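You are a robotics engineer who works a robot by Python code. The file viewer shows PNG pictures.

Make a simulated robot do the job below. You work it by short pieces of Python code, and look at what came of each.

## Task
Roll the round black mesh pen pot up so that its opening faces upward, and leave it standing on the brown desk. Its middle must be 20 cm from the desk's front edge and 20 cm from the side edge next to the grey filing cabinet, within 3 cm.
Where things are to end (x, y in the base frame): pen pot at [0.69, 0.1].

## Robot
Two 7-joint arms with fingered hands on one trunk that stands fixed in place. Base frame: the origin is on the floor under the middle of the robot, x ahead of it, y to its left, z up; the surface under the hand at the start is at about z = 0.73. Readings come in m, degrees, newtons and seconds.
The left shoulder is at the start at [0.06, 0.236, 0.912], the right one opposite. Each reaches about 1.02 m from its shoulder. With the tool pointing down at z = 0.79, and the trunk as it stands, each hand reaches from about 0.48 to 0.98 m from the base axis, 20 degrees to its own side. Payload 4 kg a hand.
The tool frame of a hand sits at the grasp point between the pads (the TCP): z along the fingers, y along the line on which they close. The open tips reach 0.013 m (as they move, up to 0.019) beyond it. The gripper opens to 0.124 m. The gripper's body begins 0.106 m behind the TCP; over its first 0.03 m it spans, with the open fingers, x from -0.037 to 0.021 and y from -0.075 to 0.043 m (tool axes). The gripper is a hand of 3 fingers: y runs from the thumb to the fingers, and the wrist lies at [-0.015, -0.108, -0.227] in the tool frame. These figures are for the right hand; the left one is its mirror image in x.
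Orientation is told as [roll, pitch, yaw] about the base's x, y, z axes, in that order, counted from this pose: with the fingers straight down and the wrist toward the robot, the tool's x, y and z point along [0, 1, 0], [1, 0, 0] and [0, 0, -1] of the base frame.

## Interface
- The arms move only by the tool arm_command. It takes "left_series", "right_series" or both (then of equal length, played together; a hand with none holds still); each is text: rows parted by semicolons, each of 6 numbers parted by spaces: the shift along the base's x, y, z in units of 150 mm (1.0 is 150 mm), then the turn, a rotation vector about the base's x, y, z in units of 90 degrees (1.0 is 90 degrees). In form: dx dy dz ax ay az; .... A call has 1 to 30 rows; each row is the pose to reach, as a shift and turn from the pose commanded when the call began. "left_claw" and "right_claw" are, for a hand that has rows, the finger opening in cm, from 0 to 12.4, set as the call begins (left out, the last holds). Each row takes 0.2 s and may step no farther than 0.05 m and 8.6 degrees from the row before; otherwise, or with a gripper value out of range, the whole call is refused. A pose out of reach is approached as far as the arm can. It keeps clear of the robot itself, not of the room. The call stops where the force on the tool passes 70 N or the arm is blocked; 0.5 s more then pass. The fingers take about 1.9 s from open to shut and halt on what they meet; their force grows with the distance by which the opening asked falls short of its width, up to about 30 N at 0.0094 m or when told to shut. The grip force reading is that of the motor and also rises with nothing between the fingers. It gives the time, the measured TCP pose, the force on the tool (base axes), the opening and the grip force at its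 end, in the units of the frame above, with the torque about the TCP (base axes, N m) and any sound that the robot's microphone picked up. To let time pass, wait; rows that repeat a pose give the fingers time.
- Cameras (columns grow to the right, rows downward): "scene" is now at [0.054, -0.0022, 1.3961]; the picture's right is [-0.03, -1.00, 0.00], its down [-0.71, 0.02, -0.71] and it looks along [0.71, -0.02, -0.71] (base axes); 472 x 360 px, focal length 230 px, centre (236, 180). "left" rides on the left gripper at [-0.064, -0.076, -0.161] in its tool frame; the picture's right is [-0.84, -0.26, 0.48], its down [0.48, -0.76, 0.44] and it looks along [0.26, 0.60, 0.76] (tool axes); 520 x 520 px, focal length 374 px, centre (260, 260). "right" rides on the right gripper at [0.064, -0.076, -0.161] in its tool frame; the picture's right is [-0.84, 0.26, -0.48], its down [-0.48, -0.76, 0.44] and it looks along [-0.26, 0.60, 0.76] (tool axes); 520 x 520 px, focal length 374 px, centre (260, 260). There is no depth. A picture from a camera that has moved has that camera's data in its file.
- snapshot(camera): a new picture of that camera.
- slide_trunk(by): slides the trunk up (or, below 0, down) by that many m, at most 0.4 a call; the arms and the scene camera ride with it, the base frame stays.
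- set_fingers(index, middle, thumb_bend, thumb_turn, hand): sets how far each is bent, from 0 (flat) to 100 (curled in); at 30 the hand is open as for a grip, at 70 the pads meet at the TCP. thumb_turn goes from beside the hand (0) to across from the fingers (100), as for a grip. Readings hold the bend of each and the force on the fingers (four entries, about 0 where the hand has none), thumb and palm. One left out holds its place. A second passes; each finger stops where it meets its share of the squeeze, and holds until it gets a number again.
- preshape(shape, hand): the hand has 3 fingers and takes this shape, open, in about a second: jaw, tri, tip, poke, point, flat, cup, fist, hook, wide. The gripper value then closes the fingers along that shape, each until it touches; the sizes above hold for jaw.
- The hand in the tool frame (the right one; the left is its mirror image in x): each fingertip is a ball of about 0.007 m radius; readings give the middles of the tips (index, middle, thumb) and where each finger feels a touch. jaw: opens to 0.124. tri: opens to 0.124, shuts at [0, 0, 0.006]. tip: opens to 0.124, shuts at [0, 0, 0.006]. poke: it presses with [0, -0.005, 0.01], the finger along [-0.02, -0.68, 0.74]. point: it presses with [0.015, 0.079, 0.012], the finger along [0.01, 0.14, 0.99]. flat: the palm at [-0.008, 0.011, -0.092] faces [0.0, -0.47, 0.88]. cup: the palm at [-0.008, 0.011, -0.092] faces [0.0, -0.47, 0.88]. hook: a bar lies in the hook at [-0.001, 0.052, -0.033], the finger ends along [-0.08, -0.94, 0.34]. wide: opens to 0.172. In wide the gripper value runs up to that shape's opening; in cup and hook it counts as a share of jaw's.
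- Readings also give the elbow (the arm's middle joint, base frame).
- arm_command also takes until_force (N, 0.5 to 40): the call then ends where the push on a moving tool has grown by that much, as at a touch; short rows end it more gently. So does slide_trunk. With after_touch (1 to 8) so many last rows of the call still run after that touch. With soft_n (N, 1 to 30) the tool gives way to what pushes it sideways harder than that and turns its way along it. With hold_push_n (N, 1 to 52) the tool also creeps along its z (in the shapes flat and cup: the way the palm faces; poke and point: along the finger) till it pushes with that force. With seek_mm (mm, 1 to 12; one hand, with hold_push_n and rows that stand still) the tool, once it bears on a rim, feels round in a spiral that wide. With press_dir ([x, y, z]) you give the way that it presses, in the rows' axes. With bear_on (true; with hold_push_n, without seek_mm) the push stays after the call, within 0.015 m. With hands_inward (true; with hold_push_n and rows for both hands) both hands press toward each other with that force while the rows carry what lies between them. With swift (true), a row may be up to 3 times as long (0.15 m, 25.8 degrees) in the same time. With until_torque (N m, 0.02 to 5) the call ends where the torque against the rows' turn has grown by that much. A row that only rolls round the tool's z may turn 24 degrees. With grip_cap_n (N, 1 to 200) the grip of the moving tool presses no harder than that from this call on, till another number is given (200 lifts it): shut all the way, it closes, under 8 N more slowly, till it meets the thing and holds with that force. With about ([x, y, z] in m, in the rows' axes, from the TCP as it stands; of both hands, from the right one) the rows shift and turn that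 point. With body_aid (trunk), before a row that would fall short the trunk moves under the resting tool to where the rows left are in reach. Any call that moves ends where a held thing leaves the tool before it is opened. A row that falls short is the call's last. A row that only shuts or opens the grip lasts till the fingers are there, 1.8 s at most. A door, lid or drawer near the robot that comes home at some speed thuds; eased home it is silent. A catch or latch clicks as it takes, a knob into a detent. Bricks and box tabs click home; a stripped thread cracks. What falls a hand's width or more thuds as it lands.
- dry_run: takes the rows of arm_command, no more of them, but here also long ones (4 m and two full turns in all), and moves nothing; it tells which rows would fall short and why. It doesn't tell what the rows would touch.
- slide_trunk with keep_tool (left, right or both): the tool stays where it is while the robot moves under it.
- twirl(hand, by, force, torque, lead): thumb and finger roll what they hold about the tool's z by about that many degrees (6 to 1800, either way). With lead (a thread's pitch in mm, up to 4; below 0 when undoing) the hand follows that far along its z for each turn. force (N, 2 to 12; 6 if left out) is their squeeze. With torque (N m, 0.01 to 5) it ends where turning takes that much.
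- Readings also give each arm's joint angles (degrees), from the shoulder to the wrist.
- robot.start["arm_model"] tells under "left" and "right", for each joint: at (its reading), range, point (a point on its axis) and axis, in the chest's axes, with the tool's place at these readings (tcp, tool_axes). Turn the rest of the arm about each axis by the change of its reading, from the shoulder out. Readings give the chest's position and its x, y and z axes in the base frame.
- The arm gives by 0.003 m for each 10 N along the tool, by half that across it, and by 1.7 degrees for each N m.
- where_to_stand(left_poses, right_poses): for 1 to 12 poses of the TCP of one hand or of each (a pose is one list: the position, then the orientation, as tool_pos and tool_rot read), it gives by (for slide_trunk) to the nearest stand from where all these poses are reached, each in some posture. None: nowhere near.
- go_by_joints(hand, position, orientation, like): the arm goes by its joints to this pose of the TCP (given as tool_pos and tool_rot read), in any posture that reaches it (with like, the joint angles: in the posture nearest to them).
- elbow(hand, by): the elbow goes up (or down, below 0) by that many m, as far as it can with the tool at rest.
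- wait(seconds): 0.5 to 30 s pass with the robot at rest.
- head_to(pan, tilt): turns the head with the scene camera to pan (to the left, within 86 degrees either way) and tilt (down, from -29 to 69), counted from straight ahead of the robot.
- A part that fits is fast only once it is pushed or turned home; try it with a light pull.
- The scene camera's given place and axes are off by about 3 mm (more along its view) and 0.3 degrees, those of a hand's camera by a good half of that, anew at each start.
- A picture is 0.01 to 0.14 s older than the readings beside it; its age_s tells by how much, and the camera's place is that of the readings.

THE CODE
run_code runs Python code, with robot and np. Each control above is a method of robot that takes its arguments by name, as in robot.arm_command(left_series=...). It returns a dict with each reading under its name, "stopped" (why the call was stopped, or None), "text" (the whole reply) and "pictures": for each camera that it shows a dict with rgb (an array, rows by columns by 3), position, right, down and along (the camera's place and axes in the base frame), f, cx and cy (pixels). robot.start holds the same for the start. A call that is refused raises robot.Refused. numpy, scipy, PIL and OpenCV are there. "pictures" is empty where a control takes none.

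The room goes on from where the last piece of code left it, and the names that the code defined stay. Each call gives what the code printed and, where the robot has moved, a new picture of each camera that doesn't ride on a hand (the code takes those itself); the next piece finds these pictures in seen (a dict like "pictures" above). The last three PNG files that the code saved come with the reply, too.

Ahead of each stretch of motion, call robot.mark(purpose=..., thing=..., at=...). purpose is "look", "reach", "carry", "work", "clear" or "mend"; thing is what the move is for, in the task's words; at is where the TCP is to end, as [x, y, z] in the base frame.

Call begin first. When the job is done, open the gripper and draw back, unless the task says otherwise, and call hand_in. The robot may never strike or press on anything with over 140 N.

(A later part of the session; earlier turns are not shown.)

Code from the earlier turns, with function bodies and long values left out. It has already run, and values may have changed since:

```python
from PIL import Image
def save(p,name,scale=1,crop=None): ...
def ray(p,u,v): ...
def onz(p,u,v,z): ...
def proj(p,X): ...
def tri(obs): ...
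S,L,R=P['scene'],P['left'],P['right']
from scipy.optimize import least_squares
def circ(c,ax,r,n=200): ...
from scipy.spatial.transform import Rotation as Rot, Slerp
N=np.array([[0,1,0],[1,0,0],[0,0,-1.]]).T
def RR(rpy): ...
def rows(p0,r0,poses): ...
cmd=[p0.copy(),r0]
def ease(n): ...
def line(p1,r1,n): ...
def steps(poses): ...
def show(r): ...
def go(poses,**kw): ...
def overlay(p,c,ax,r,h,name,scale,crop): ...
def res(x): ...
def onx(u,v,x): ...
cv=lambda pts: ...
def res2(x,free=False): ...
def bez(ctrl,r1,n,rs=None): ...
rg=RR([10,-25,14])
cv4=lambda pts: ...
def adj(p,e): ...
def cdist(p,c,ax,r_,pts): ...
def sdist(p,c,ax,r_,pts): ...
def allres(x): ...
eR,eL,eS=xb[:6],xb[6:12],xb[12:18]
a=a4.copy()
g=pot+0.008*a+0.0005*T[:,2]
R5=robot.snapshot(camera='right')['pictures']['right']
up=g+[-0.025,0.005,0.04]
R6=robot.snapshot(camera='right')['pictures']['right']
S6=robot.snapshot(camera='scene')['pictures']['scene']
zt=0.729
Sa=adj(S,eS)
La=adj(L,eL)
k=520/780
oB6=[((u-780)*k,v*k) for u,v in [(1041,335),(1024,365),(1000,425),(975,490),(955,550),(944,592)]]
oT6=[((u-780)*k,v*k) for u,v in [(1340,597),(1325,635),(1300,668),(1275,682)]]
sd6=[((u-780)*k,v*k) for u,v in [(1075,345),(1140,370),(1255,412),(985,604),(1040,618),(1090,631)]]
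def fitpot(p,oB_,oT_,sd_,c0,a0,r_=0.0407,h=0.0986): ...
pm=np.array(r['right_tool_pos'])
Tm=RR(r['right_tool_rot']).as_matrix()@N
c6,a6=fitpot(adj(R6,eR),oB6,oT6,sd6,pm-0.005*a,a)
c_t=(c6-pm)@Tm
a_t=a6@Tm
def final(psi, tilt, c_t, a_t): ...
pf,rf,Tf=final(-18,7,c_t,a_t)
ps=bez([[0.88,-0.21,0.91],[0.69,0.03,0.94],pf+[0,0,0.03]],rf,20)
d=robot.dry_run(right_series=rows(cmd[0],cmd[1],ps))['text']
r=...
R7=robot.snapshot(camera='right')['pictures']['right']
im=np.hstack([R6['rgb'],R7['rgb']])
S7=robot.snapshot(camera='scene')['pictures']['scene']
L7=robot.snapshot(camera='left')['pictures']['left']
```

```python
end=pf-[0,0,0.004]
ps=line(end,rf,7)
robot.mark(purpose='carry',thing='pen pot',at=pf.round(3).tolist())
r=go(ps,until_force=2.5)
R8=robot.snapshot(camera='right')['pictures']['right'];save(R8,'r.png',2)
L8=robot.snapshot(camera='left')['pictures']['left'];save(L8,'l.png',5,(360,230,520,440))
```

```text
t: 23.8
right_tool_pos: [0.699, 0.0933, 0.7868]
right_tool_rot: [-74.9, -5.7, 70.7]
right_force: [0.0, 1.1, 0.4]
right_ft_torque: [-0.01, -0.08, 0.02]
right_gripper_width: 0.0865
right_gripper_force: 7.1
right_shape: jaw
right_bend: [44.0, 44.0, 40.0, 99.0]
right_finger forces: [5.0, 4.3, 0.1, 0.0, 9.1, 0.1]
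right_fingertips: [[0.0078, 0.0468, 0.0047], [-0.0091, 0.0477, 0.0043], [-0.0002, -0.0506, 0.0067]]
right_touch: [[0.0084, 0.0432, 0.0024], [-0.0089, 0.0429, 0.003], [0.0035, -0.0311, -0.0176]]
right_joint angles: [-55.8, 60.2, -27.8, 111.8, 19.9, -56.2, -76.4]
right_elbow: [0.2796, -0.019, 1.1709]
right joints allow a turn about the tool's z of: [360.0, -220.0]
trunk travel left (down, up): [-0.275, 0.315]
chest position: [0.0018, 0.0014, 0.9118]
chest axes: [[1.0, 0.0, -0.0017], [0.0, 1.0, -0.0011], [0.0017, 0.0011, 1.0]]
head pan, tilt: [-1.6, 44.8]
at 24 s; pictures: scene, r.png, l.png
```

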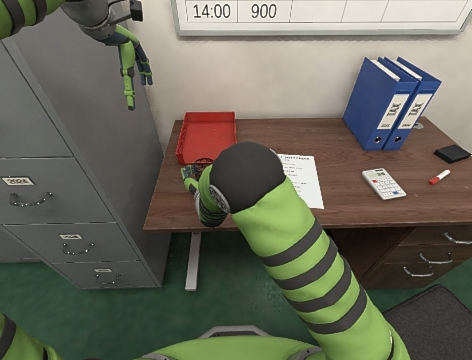

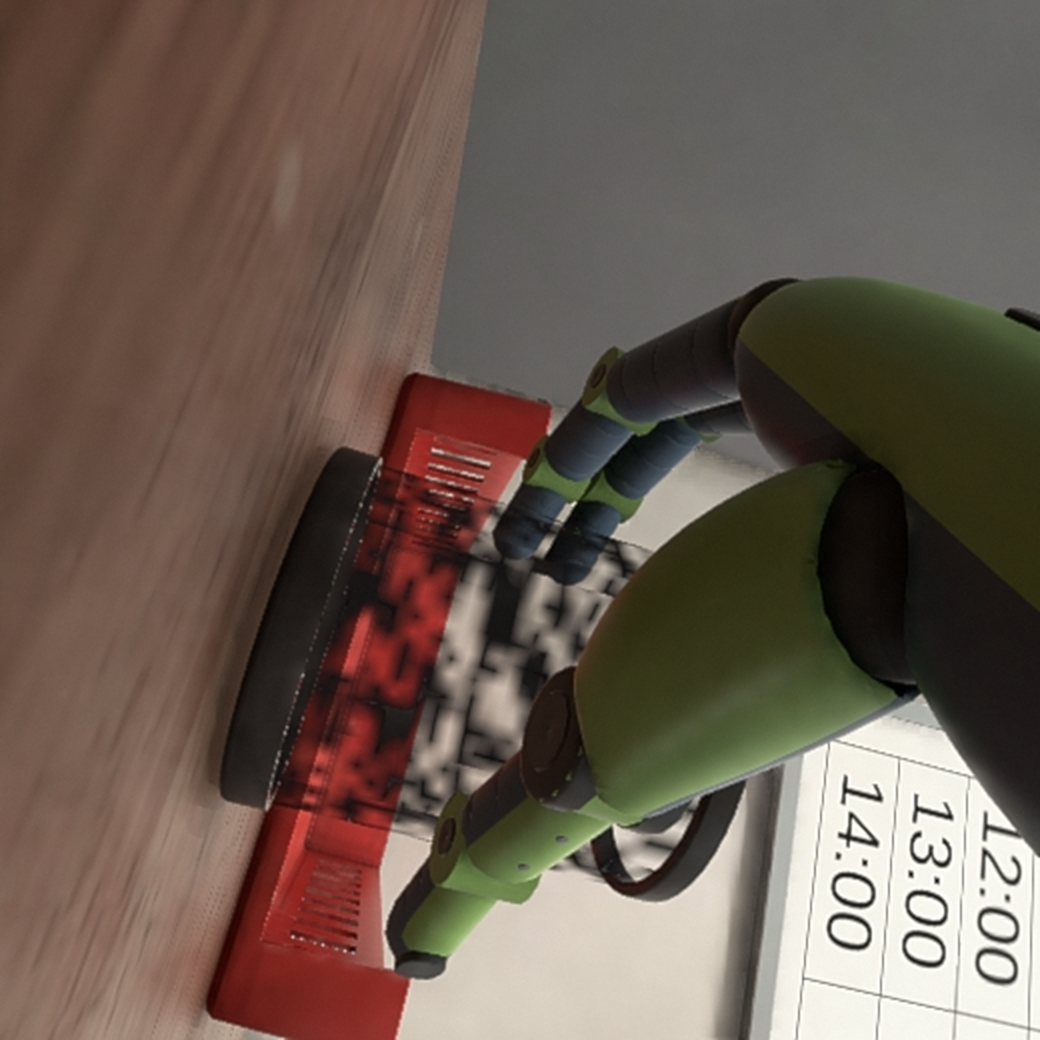

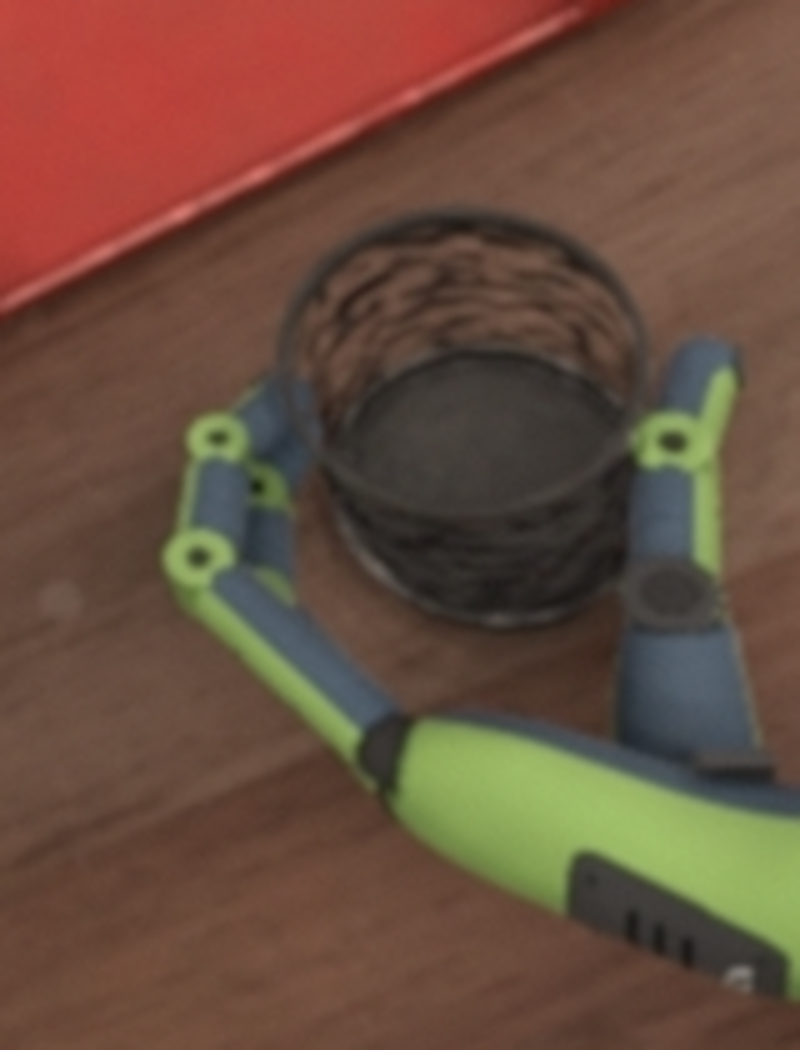

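```python
oB8=[(u/2,v/2) for u,v in [(338,449),(315,485),(285,560),(255,640),(232,720),(220,785)]]
oT8=[(u/2,v/2) for u,v in [(745,800),(722,845),(690,882),(650,901)]]
sd8=[(u/2,v/2) for u,v in [(385,464),(480,494),(640,546),(280,806),(370,829),(420,842)]]
pm=np.array(r['right_tool_pos']);Tm=RR(r['right_tool_rot']).as_matrix()@N
c8,a8=fitpot(adj(R8,eR),oB8,oT8,sd8,pm+Tm@c_t,Tm@a_t)
print(c8,a8,'tilt',np.degrees(np.arccos(a8[2])),'lowest',c8[2]-0.0493*a8[2]-0.0407*np.hypot(*a8[:2]),'bottom centre',c8-0.0493*a8)
overlay(adj(L8,eL),c8,a8,0.0407,0.0986,'l.png',5,(360,230,520,440))
```

```text
[ 0.1  0.2 -0.  -0.7  0.7  0.6  1.   0.1 -1.   0.4 -1.4 -0.4  0.8 -0.8
 -0.2  0.3  0.1  0.2  0.1  0.2 -0.1]
[0.6961 0.0976 0.7823] [ 0.0993 -0.0182  0.9949] tilt 5.796048869243266 lowest 0.7291275475982044 bottom centre [0.6912 0.0985 0.7332]
at 24 s; pictures: l.png
```

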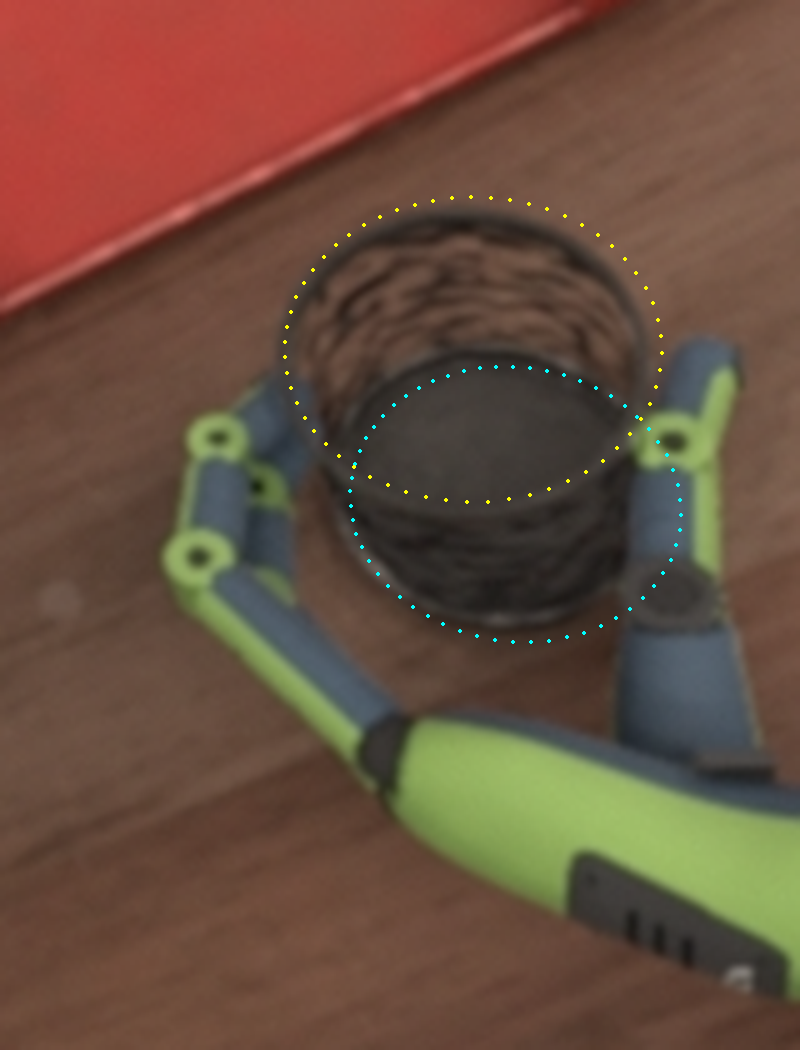

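```python
Tq=cmd[1].as_matrix()@N
endp=np.array([0.62,-0.12,0.96]);rend=RR([-30,-5,30])
def rs(k):
    t=np.clip((k-0.2)/0.8,0,1);return float(0.5*t+0.5*t*t*(3-2*t))
ps=bez([cmd[0]-0.13*Tq[:,2],[0.57,0.08,0.94],endp],rend,14,rs);print(steps(ps))
for p_,r_ in ps[:7]:
    Tz=r_.as_matrix()@N
    tips=[p_+Tz@t for t in ([0.008,0.069,0.005],[0,-0.069,0.002],[0,-0.06,-0.025])]
    print(p_.round(3),[round(float(np.hypot(t[0]-0.695,t[1]-0.099))-0.0407-0.008,3) for t in tips],'cam z',(p_+Tz@[0.079,-0.085,-0.175])[2].round(3))
d=robot.dry_run(right_series=rows(cmd[0],cmd[1],ps))['text'];print(d)
if 'every row' in d:
    robot.mark(purpose='clear',thing='pen pot',at=endp.tolist())
    r=go([(cmd[0].copy(),cmd[1])],right_claw=12.4)
    if r['right_gripper_width']>0.115 and max(r['right_finger forces'])<0.6:
        r=go(ps)
L9=robot.snapshot(camera='left')['pictures']['left'];S9=robot.snapshot(camera='scene')['pictures']['scene']
cc=[0.69,0.10,zt+0.0493]
overlay(adj(L9,eL),cc,[0,0,1.],0.0407,0.0986,'l.png',5,(360,230,520,440))
save(S9,'s.png',3)
```

```text
(np.float64(0.03647192597305906), np.float64(8.556259622515153))
[0.688 0.099 0.788] [0.019, 0.022, 0.021] cam z 0.749
[0.672 0.104 0.795] [0.021, 0.027, 0.031] cam z 0.756
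[0.651 0.107 0.806] [0.026, 0.038, 0.047] cam z 0.767
[0.629 0.106 0.824] [0.033, 0.056, 0.068] cam z 0.787
[0.609 0.098 0.849] [0.035, 0.08, 0.091] cam z 0.821
[0.597 0.079 0.876] [0.028, 0.103, 0.111] cam z 0.863
[0.592 0.053 0.9  ] [0.017, 0.125, 0.128] cam z 0.907
every row is in reach
right fingertips at the last pose, as now bent (base frame): [[0.658, -0.093, 0.957], [0.666, -0.106, 0.966], [0.578, -0.149, 0.951]]
t: 25.1
right_tool_pos: [0.6989, 0.0932, 0.7863]
right_tool_rot: [-74.9, -5.7, 70.6]
right_force: [-0.1, -0.4, 0.8]
right_mean force: [-0.15, 0.05, 0.24]
right_ft_torque: [0.01, 0.03, -0.02]
right_gripper_width: 0.1186
right_gripper_force: 0.0
right_shape: jaw
right_bend: [30.0, 30.0, 24.0, 98.0]
right_finger forces: [0.0, 0.0, 0.0, 0.1, 0.1, 0.1]
right_fingertips: [[0.0083, 0.0696, 0.0048], [-0.0089, 0.0701, 0.0047], [0.0, -0.0676, 0.0018]]
right_joint angles: [-55.8, 60.2, -27.8, 111.8, 19.9, -56.0, -76.4]
right_elbow: [0.2796, -0.019, 1.1709]
right joints allow a turn about the tool's z of: [360.0, -220.0]
trunk travel left (down, up): [-0.275, 0.315]
chest position: [0.0018, 0.0014, 0.9118]
chest axes: [[1.0, 0.0, -0.0018], [0.0, 1.0, -0.001], [0.0018, 0.001, 1.0]]
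head pan, tilt: [-1.6, 44.8]
t: 28.4
right_tool_pos: [0.6192, -0.1206, 0.9616]
right_tool_rot: [-29.8, -5.1, 30.2]
right_force: [-0.1, 0.3, 0.7]
right_ft_torque: [0.0, -0.01, 0.03]
right_gripper_width: 0.1185
right_gripper_force: 0.1
right_shape: jaw
right_bend: [30.0, 30.0, 23.0, 98.0]
right_finger forces: [0.0, 0.0, 0.0, 0.1, 0.0, 0.0]
right_fingertips: [[0.0084, 0.0689, 0.0047], [-0.0089, 0.0701, 0.0047], [0.0007, -0.0688, 0.0026]]
right_joint angles: [-60.3, 16.9, -37.7, 113.6, 112.5, -26.3, -145.2]
right_elbow: [0.1512, -0.2569, 1.3016]
right joints allow a turn about the tool's z of: [340.0, -10.0]
trunk travel left (down, up): [-0.275, 0.315]
chest position: [0.0011, 0.0, 0.9116]
chest axes: [[1.0, 0.0, -0.0016], [0.0, 1.0, -0.0003], [0.0016, 0.0003, 1.0]]
head pan, tilt: [-1.6, 44.8]
at 28 s; pictures: scene, l.png, s.png
```

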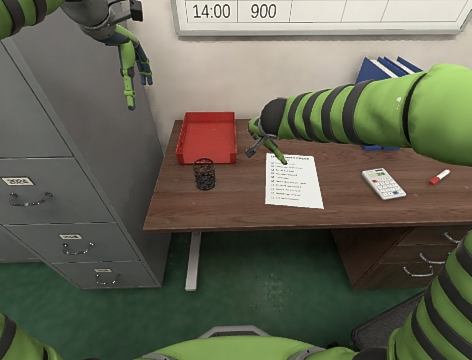

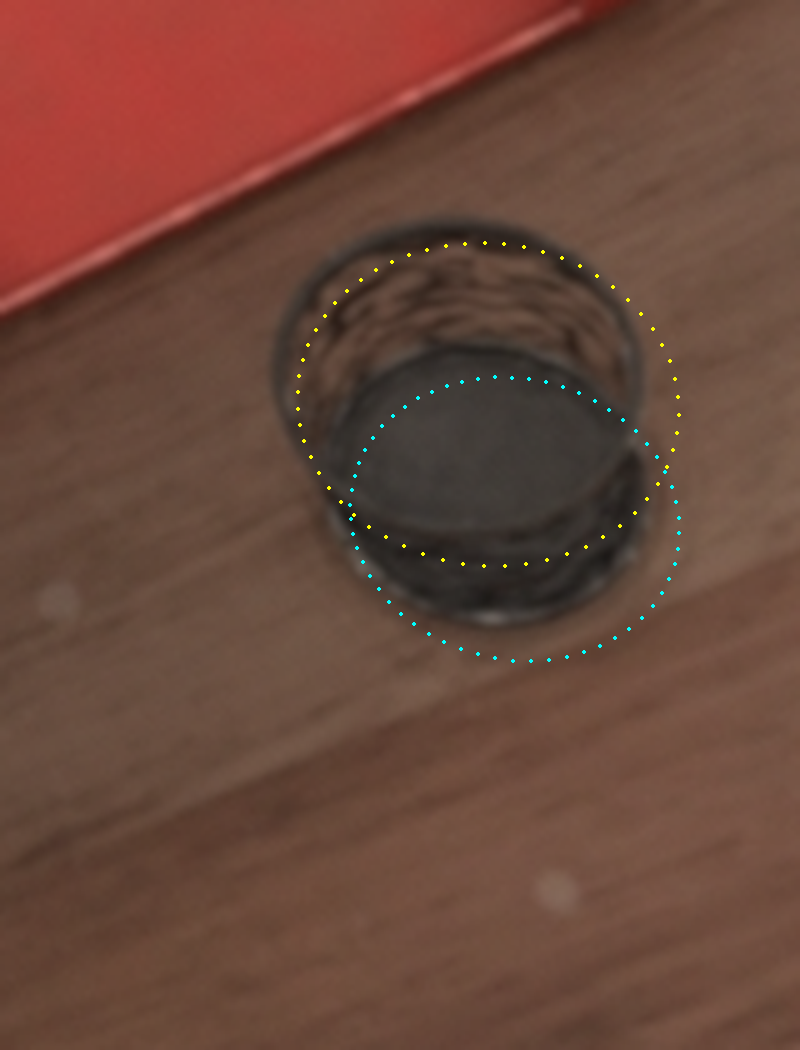

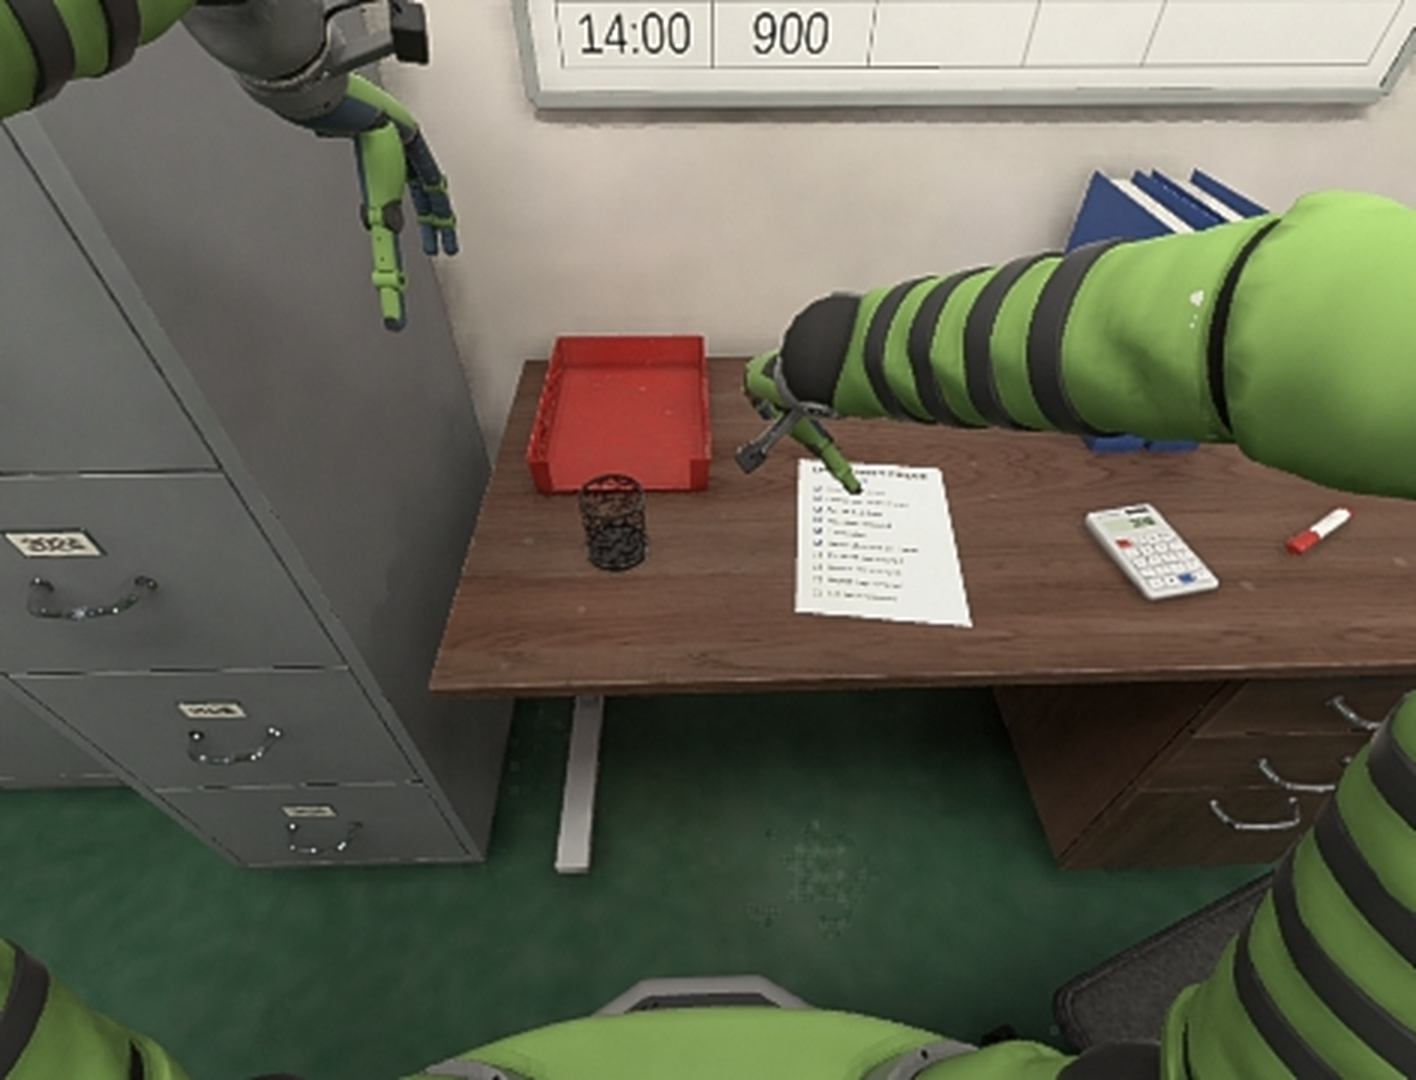

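```python
pl=onz(adj(L9,eL),360+457/5,230+374/5,zt+0.0986);ps_=onz(adj(S9,eS),611/3,496/3,zt+0.0986)
for n,p in(('left cam',pl),('scene',ps_)):print(n,p,'from front',round(p[0]-0.490,3),'from side',round(0.300-p[1],3))
```

```text
left cam [0.6977 0.1011 0.8276] from front 0.208 from side 0.199
scene [0.6934 0.1005 0.8276] from front 0.203 from side 0.199
at 28 s; pictures: none, as the robot has not moved
```

Request:
hand_in()

```text
Handed in.
```

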